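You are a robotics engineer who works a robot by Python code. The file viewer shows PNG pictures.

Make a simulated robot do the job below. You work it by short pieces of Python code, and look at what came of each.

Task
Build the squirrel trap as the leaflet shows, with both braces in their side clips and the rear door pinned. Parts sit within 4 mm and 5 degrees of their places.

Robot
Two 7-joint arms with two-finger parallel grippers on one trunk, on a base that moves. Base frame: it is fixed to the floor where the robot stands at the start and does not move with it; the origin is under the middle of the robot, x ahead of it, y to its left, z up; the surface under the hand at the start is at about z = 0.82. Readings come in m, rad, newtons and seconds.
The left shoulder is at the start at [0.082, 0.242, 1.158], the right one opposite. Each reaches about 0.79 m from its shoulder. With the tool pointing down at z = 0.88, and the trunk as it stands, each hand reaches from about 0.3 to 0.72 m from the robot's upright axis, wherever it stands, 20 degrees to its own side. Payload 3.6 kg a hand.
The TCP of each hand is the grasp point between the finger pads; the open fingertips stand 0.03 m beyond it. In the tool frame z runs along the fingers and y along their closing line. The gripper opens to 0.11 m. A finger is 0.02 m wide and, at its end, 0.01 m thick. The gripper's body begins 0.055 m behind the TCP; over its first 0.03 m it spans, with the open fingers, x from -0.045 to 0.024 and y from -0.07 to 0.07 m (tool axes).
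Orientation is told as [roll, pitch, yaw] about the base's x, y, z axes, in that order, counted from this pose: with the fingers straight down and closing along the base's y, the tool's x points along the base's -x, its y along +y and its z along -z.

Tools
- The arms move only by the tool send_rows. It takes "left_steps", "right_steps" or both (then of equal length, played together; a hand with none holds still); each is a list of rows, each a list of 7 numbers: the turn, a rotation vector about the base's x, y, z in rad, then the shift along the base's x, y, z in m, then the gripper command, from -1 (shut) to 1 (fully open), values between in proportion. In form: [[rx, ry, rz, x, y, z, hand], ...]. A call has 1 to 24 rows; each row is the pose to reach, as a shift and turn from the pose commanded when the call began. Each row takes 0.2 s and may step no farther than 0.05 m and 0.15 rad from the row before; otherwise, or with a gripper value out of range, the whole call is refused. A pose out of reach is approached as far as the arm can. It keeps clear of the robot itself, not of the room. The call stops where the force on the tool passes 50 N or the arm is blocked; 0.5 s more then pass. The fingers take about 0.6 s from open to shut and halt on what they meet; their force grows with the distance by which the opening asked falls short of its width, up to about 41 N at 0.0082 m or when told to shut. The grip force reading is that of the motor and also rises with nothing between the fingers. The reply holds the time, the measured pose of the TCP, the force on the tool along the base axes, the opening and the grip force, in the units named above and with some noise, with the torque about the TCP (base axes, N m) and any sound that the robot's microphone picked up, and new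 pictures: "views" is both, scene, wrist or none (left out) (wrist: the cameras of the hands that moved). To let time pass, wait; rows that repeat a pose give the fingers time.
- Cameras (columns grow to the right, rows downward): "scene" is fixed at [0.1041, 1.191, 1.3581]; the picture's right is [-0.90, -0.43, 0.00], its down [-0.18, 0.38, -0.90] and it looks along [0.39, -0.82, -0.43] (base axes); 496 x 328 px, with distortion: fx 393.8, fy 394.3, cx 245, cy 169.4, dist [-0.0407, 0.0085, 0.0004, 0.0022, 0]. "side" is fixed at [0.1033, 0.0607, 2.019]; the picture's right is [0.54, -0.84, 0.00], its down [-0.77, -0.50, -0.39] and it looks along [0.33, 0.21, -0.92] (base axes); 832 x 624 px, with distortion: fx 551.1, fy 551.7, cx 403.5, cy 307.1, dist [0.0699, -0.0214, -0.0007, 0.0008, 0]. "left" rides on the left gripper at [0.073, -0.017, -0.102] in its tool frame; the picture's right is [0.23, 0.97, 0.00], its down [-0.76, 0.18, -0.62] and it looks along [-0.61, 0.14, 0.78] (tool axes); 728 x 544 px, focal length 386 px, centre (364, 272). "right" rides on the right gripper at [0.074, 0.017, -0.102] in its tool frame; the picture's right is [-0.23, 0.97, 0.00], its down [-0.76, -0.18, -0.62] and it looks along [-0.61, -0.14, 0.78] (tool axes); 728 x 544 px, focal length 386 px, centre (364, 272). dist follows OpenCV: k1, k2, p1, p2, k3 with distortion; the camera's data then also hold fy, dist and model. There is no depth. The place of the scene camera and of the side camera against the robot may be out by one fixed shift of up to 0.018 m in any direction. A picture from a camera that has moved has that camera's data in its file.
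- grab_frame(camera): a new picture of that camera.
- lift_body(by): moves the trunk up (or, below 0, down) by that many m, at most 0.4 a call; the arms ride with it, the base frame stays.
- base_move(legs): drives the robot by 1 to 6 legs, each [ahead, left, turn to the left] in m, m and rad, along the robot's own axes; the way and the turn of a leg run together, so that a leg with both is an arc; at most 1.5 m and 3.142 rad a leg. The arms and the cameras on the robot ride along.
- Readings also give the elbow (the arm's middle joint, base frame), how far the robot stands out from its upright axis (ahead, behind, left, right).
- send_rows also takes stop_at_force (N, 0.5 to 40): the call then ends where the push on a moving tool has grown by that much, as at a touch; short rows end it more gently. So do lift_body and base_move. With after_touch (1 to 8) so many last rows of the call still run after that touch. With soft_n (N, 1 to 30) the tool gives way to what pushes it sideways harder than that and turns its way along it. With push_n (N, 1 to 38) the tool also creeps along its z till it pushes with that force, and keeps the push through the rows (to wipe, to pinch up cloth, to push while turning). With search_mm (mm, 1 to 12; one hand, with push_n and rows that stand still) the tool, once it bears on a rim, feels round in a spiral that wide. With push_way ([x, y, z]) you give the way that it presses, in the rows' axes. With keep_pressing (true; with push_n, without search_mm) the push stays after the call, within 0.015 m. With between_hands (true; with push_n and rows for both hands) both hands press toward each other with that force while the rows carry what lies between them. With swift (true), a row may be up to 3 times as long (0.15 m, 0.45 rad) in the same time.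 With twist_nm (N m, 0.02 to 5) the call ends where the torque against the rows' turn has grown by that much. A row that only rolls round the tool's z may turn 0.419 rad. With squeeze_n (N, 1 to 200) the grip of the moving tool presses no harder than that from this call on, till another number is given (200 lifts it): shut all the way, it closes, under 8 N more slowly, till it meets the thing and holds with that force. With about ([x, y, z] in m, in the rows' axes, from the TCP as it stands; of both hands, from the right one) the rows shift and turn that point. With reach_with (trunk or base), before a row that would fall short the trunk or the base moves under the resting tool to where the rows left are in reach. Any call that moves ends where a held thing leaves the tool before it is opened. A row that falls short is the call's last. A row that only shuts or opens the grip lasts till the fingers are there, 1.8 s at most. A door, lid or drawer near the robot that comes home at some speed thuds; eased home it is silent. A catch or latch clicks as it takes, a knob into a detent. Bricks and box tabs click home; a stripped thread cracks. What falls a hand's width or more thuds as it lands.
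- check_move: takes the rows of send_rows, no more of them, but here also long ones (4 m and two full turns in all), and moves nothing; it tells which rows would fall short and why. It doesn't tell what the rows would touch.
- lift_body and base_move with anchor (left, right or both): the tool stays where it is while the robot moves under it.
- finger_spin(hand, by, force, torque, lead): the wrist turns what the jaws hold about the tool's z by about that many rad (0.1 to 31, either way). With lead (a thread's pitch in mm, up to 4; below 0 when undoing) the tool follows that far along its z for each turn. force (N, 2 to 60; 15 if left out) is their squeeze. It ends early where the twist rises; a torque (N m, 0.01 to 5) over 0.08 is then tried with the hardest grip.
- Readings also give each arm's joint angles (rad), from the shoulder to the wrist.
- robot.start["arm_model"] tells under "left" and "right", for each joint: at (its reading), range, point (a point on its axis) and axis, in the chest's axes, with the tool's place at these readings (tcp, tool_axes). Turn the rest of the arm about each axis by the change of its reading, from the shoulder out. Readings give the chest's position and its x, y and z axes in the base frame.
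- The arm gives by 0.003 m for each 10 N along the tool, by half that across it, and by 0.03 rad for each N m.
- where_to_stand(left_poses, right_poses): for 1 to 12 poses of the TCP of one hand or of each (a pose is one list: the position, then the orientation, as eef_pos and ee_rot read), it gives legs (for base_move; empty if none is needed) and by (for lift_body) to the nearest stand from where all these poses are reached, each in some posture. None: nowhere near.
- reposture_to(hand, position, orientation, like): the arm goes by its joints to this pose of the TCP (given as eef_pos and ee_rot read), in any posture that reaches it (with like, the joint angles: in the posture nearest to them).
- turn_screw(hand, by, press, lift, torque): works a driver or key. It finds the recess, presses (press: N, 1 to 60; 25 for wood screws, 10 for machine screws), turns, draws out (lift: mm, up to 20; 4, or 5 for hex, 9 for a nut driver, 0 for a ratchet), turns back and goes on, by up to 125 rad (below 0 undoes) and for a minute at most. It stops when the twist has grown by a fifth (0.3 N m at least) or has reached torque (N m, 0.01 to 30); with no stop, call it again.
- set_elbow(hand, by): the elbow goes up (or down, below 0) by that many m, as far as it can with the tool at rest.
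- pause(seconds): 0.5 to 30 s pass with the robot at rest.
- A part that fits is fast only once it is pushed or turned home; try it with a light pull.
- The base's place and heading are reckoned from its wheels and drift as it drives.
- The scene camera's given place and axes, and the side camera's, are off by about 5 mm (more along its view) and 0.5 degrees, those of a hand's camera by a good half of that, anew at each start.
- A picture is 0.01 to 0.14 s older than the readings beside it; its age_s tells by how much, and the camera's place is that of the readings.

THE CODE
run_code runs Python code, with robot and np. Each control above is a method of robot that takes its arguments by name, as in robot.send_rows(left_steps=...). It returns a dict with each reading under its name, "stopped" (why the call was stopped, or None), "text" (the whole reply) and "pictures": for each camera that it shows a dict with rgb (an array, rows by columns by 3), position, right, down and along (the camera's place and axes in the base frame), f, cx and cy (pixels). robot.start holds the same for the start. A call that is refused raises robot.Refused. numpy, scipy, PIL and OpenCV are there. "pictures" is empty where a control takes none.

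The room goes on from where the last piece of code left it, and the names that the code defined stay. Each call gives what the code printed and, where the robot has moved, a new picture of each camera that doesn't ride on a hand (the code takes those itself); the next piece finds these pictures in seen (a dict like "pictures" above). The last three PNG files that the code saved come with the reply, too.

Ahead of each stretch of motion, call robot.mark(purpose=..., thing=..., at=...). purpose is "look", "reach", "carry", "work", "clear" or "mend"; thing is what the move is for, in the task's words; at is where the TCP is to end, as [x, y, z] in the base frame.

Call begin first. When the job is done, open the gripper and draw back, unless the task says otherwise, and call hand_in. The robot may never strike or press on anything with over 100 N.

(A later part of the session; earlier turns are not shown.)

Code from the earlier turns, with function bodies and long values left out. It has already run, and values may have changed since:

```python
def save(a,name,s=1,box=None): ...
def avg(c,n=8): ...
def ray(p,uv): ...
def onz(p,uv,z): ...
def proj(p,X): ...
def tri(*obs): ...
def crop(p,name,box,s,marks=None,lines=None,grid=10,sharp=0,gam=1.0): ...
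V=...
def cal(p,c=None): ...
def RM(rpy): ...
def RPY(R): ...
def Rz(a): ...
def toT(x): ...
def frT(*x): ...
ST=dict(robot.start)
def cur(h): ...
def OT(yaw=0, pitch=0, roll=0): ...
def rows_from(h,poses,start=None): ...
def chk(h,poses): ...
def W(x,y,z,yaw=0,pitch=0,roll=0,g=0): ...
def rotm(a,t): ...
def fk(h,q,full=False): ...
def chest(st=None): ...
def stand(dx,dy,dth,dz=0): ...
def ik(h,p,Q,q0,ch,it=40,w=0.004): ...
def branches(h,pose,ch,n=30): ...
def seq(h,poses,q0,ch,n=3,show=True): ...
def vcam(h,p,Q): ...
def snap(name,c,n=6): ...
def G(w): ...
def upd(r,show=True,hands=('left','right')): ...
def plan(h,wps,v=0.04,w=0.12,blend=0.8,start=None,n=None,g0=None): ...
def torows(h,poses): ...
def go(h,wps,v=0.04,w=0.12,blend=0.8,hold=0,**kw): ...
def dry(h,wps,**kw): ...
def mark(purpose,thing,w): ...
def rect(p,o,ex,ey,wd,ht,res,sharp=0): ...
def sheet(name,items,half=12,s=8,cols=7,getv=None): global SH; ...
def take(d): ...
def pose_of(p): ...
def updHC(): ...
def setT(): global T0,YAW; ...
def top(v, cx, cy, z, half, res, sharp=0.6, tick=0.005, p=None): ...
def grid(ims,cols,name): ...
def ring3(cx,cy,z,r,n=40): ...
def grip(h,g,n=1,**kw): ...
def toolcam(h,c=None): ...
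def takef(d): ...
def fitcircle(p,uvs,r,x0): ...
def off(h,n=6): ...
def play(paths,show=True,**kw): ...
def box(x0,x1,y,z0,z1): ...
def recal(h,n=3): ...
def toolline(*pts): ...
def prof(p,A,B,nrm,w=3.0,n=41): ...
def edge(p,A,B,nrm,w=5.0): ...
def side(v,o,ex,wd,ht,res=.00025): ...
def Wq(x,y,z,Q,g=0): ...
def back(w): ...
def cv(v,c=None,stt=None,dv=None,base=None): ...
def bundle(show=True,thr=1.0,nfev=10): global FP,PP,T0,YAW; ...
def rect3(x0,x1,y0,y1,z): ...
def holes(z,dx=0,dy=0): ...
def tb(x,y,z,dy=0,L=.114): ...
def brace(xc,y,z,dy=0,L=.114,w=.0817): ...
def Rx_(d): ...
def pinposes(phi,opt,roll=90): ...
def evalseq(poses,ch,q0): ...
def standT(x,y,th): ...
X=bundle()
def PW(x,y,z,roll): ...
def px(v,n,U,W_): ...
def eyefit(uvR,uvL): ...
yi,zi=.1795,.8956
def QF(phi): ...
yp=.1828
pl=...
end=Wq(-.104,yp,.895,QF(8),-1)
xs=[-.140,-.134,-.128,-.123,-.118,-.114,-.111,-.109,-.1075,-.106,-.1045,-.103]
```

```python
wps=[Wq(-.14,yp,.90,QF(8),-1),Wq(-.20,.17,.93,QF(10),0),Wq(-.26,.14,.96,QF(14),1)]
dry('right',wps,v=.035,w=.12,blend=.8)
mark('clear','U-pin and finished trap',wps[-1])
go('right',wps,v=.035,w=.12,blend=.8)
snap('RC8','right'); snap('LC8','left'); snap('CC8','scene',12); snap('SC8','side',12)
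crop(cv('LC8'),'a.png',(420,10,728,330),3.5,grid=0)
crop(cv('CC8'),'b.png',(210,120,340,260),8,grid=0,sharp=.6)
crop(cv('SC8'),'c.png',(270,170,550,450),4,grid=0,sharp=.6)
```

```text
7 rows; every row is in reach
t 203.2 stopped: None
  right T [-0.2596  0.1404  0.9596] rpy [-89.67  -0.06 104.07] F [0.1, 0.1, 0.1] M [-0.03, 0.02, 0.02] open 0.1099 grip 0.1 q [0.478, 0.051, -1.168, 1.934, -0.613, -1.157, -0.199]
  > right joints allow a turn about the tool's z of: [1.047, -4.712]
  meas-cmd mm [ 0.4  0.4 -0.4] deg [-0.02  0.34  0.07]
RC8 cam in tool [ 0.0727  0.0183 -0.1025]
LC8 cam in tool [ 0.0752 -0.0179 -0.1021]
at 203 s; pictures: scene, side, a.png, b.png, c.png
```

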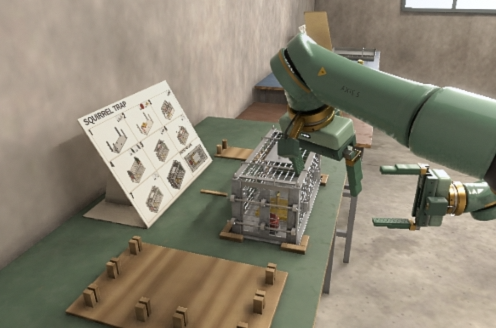

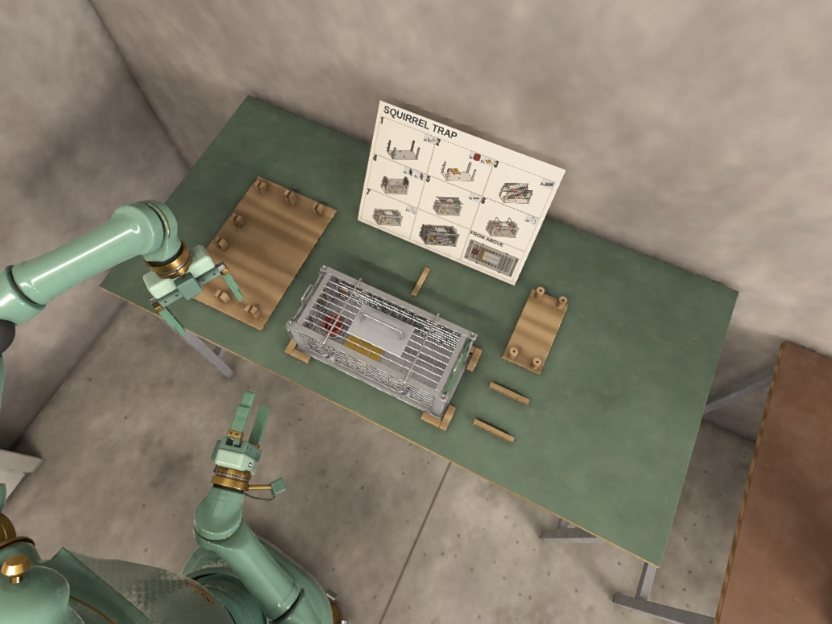

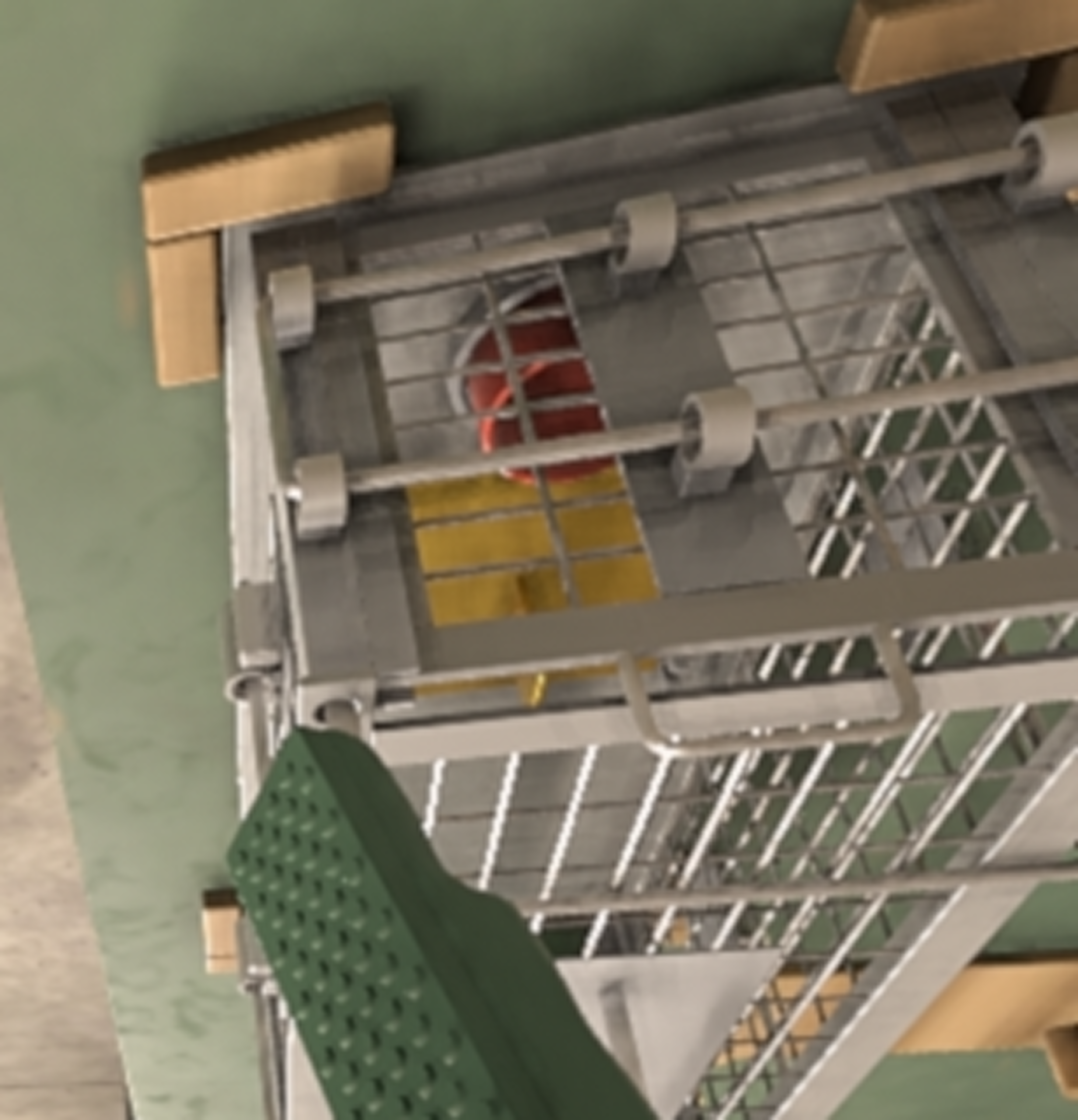

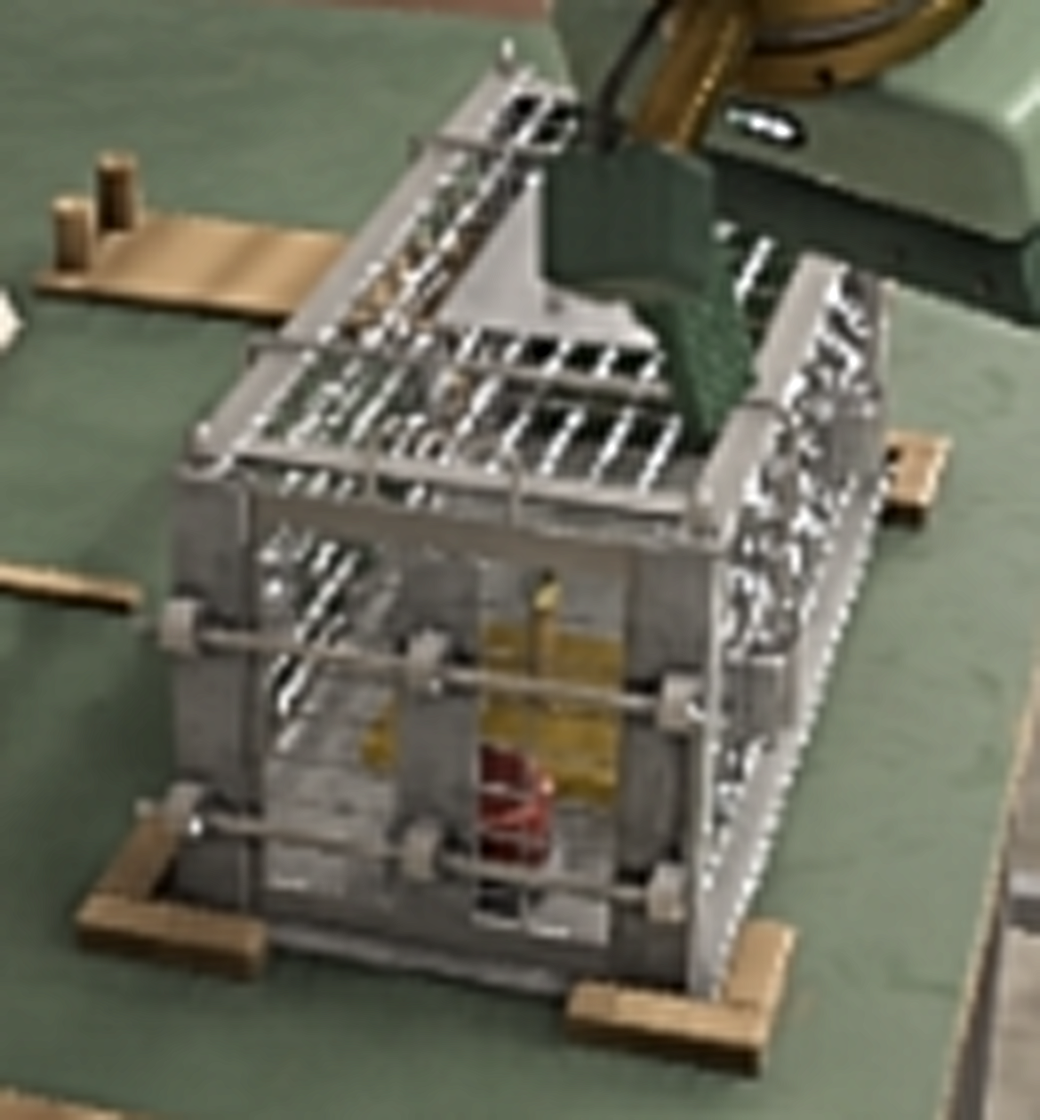

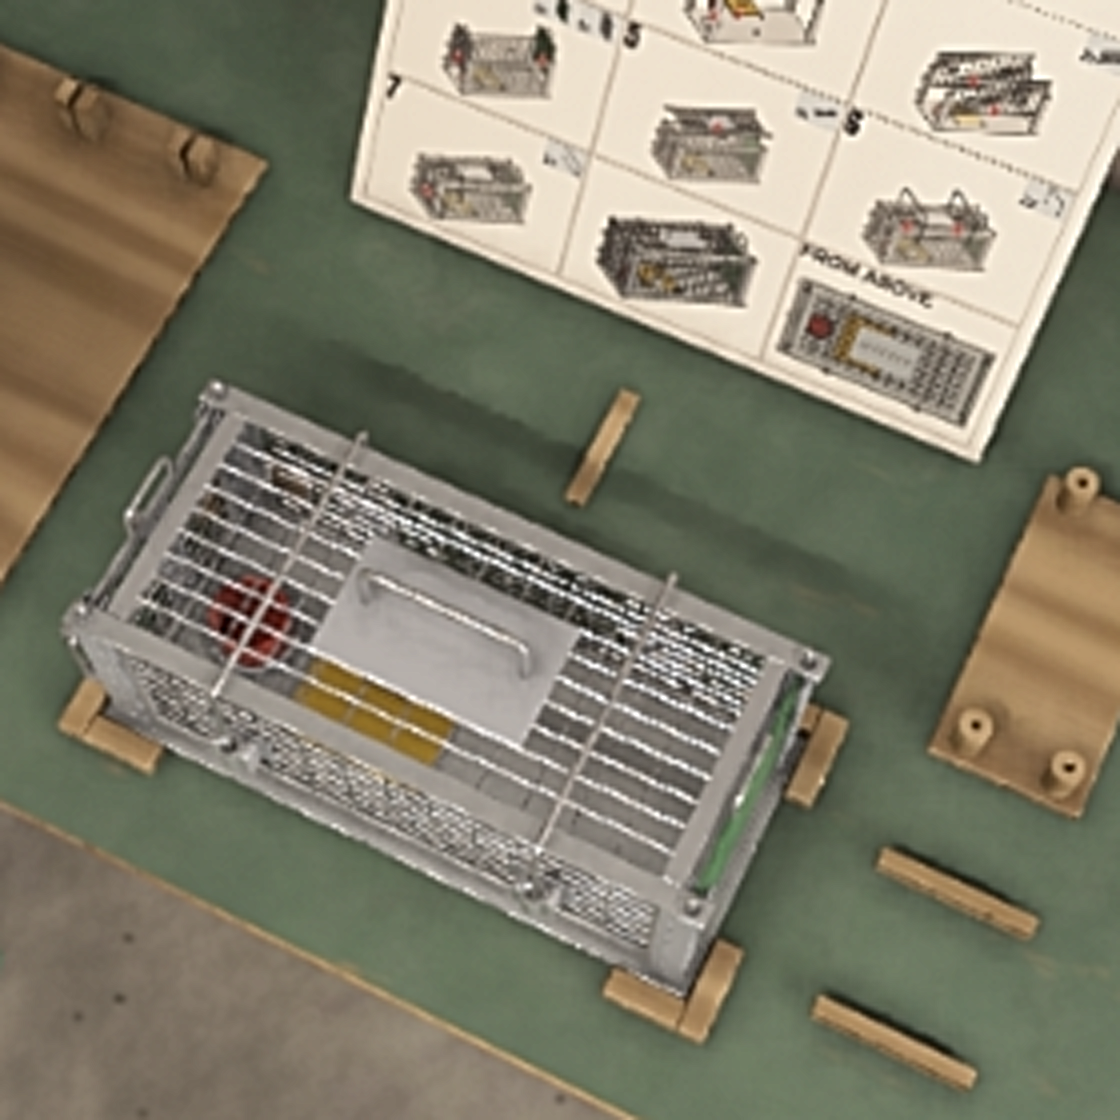

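```python
pin=frT([[.0832,.1845,.8635],[-.0768,.1845,.8635],[-.0768,.1845,.9235],[.0832,.1845,.9235]])
L=[brace(0,y,.971) for y in(-.09,.09)]
a=np.array(crop(cv('SC8'),None,(275,250,495,435),4,grid=0,lines=L)); b=np.array(crop(cv('CC8'),None,(215,130,335,260),6,grid=0,lines=[pin]))
grid([a,b],2,'a.png')
crop(cv('RC1'),'b.png',(0,0,300,290),3.5,grid=0,lines=L[:1])
# best earlier look at the leaflet's last row
best=[]
c7=(X['lfBL']*.83+X['lfBR']*.17)*.82+(X['lfTL']*.83+X['lfTR']*.17)*.18
for v in V:
    if V[v]['cam'] in('left','right'):
        c=cv(v); d=c7-c['position']; q=proj(c,c7)[0]
        if d@c['along']>0 and 50<q[0]<680 and 40<q[1]<280: best.append((np.linalg.norm(d),v,q))
best.sort(key=lambda t:t[0]); print([(round(d,2),v) for d,v,q in best])
ims=[np.array(crop(cv(v),None,(int(max(q[0]-60,0)),int(max(q[1]-50,0)),int(q[0]+60),int(q[1]+50)),5,grid=0,sharp=.6)) for d,v,q in best[:4]]
grid(ims,2,'c.png')
```

```text
[(np.float64(0.37), 'L2'), (np.float64(0.52), 'L33'), (np.float64(0.52), 'L34'), (np.float64(0.52), 'l_fb'), (np.float64(0.52), 'L35'), (np.float64(0.52), 'L38'), (np.float64(0.52), 'L41'), (np.float64(0.52), 'L39'), (np.float64(0.52), 'L43'), (np.float64(0.52), 'L40'), (np.float64(0.7), 'R2'), (np.float64(0.7), 'R9'), (np.float64(0.7), 'R6'), (np.float64(0.7), 'R5'), (np.float64(0.7), 'R10'), (np.float64(0.7), 'R25'), (np.float64(0.7), 'R22'), (np.float64(0.7), 'R23'), (np.float64(0.7), 'R11'), (np.float64(0.7), 'R17'), (np.float64(0.7), 'R18'), (np.float64(0.7), 'R19'), (np.float64(0.7), 'R14'), (np.float64(0.7), 'R15')]
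at 203 s; pictures: a.png, b.png, c.png
```

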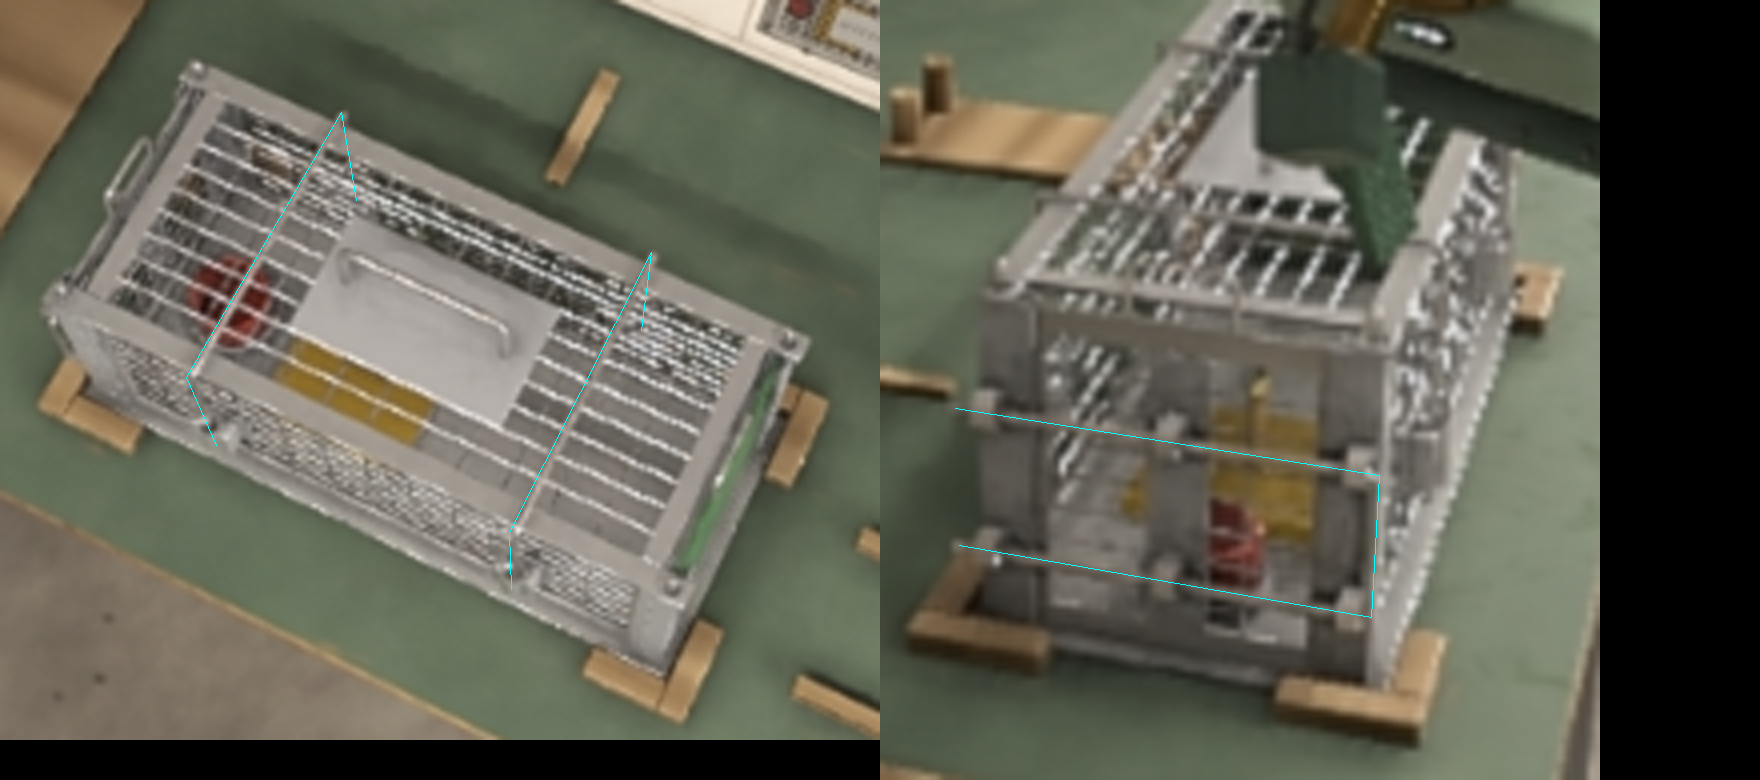

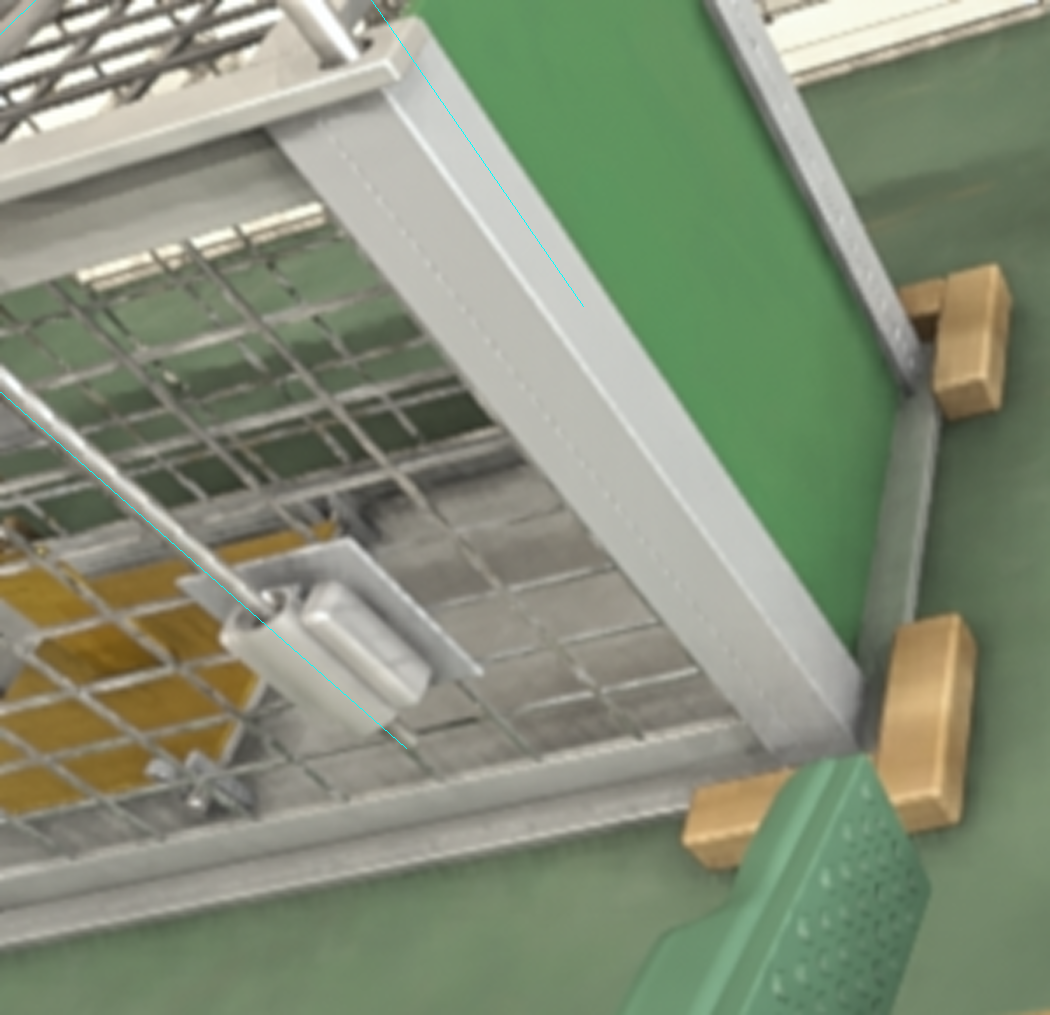

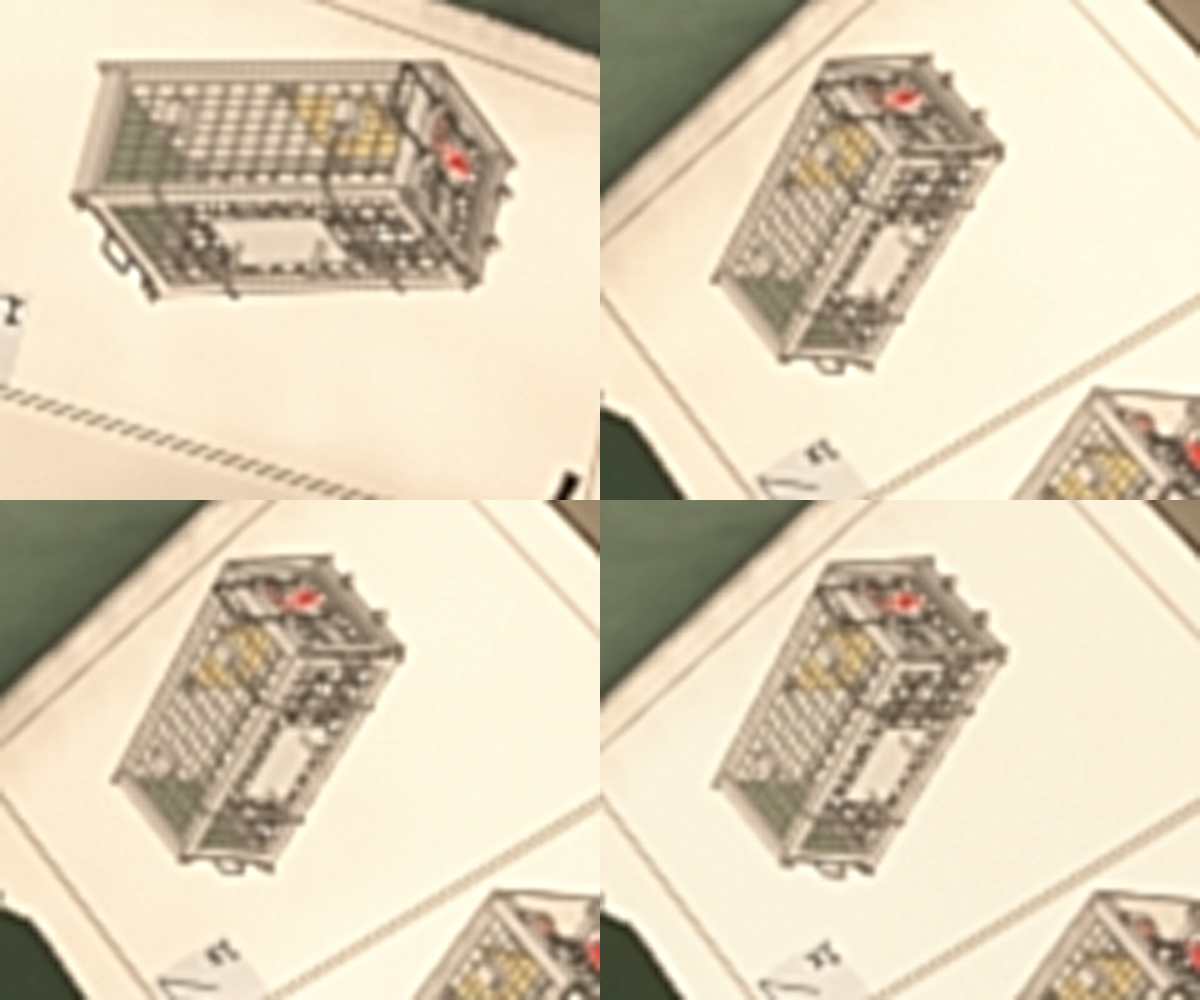

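Request:
hand_in()

```text
Handed in.
```

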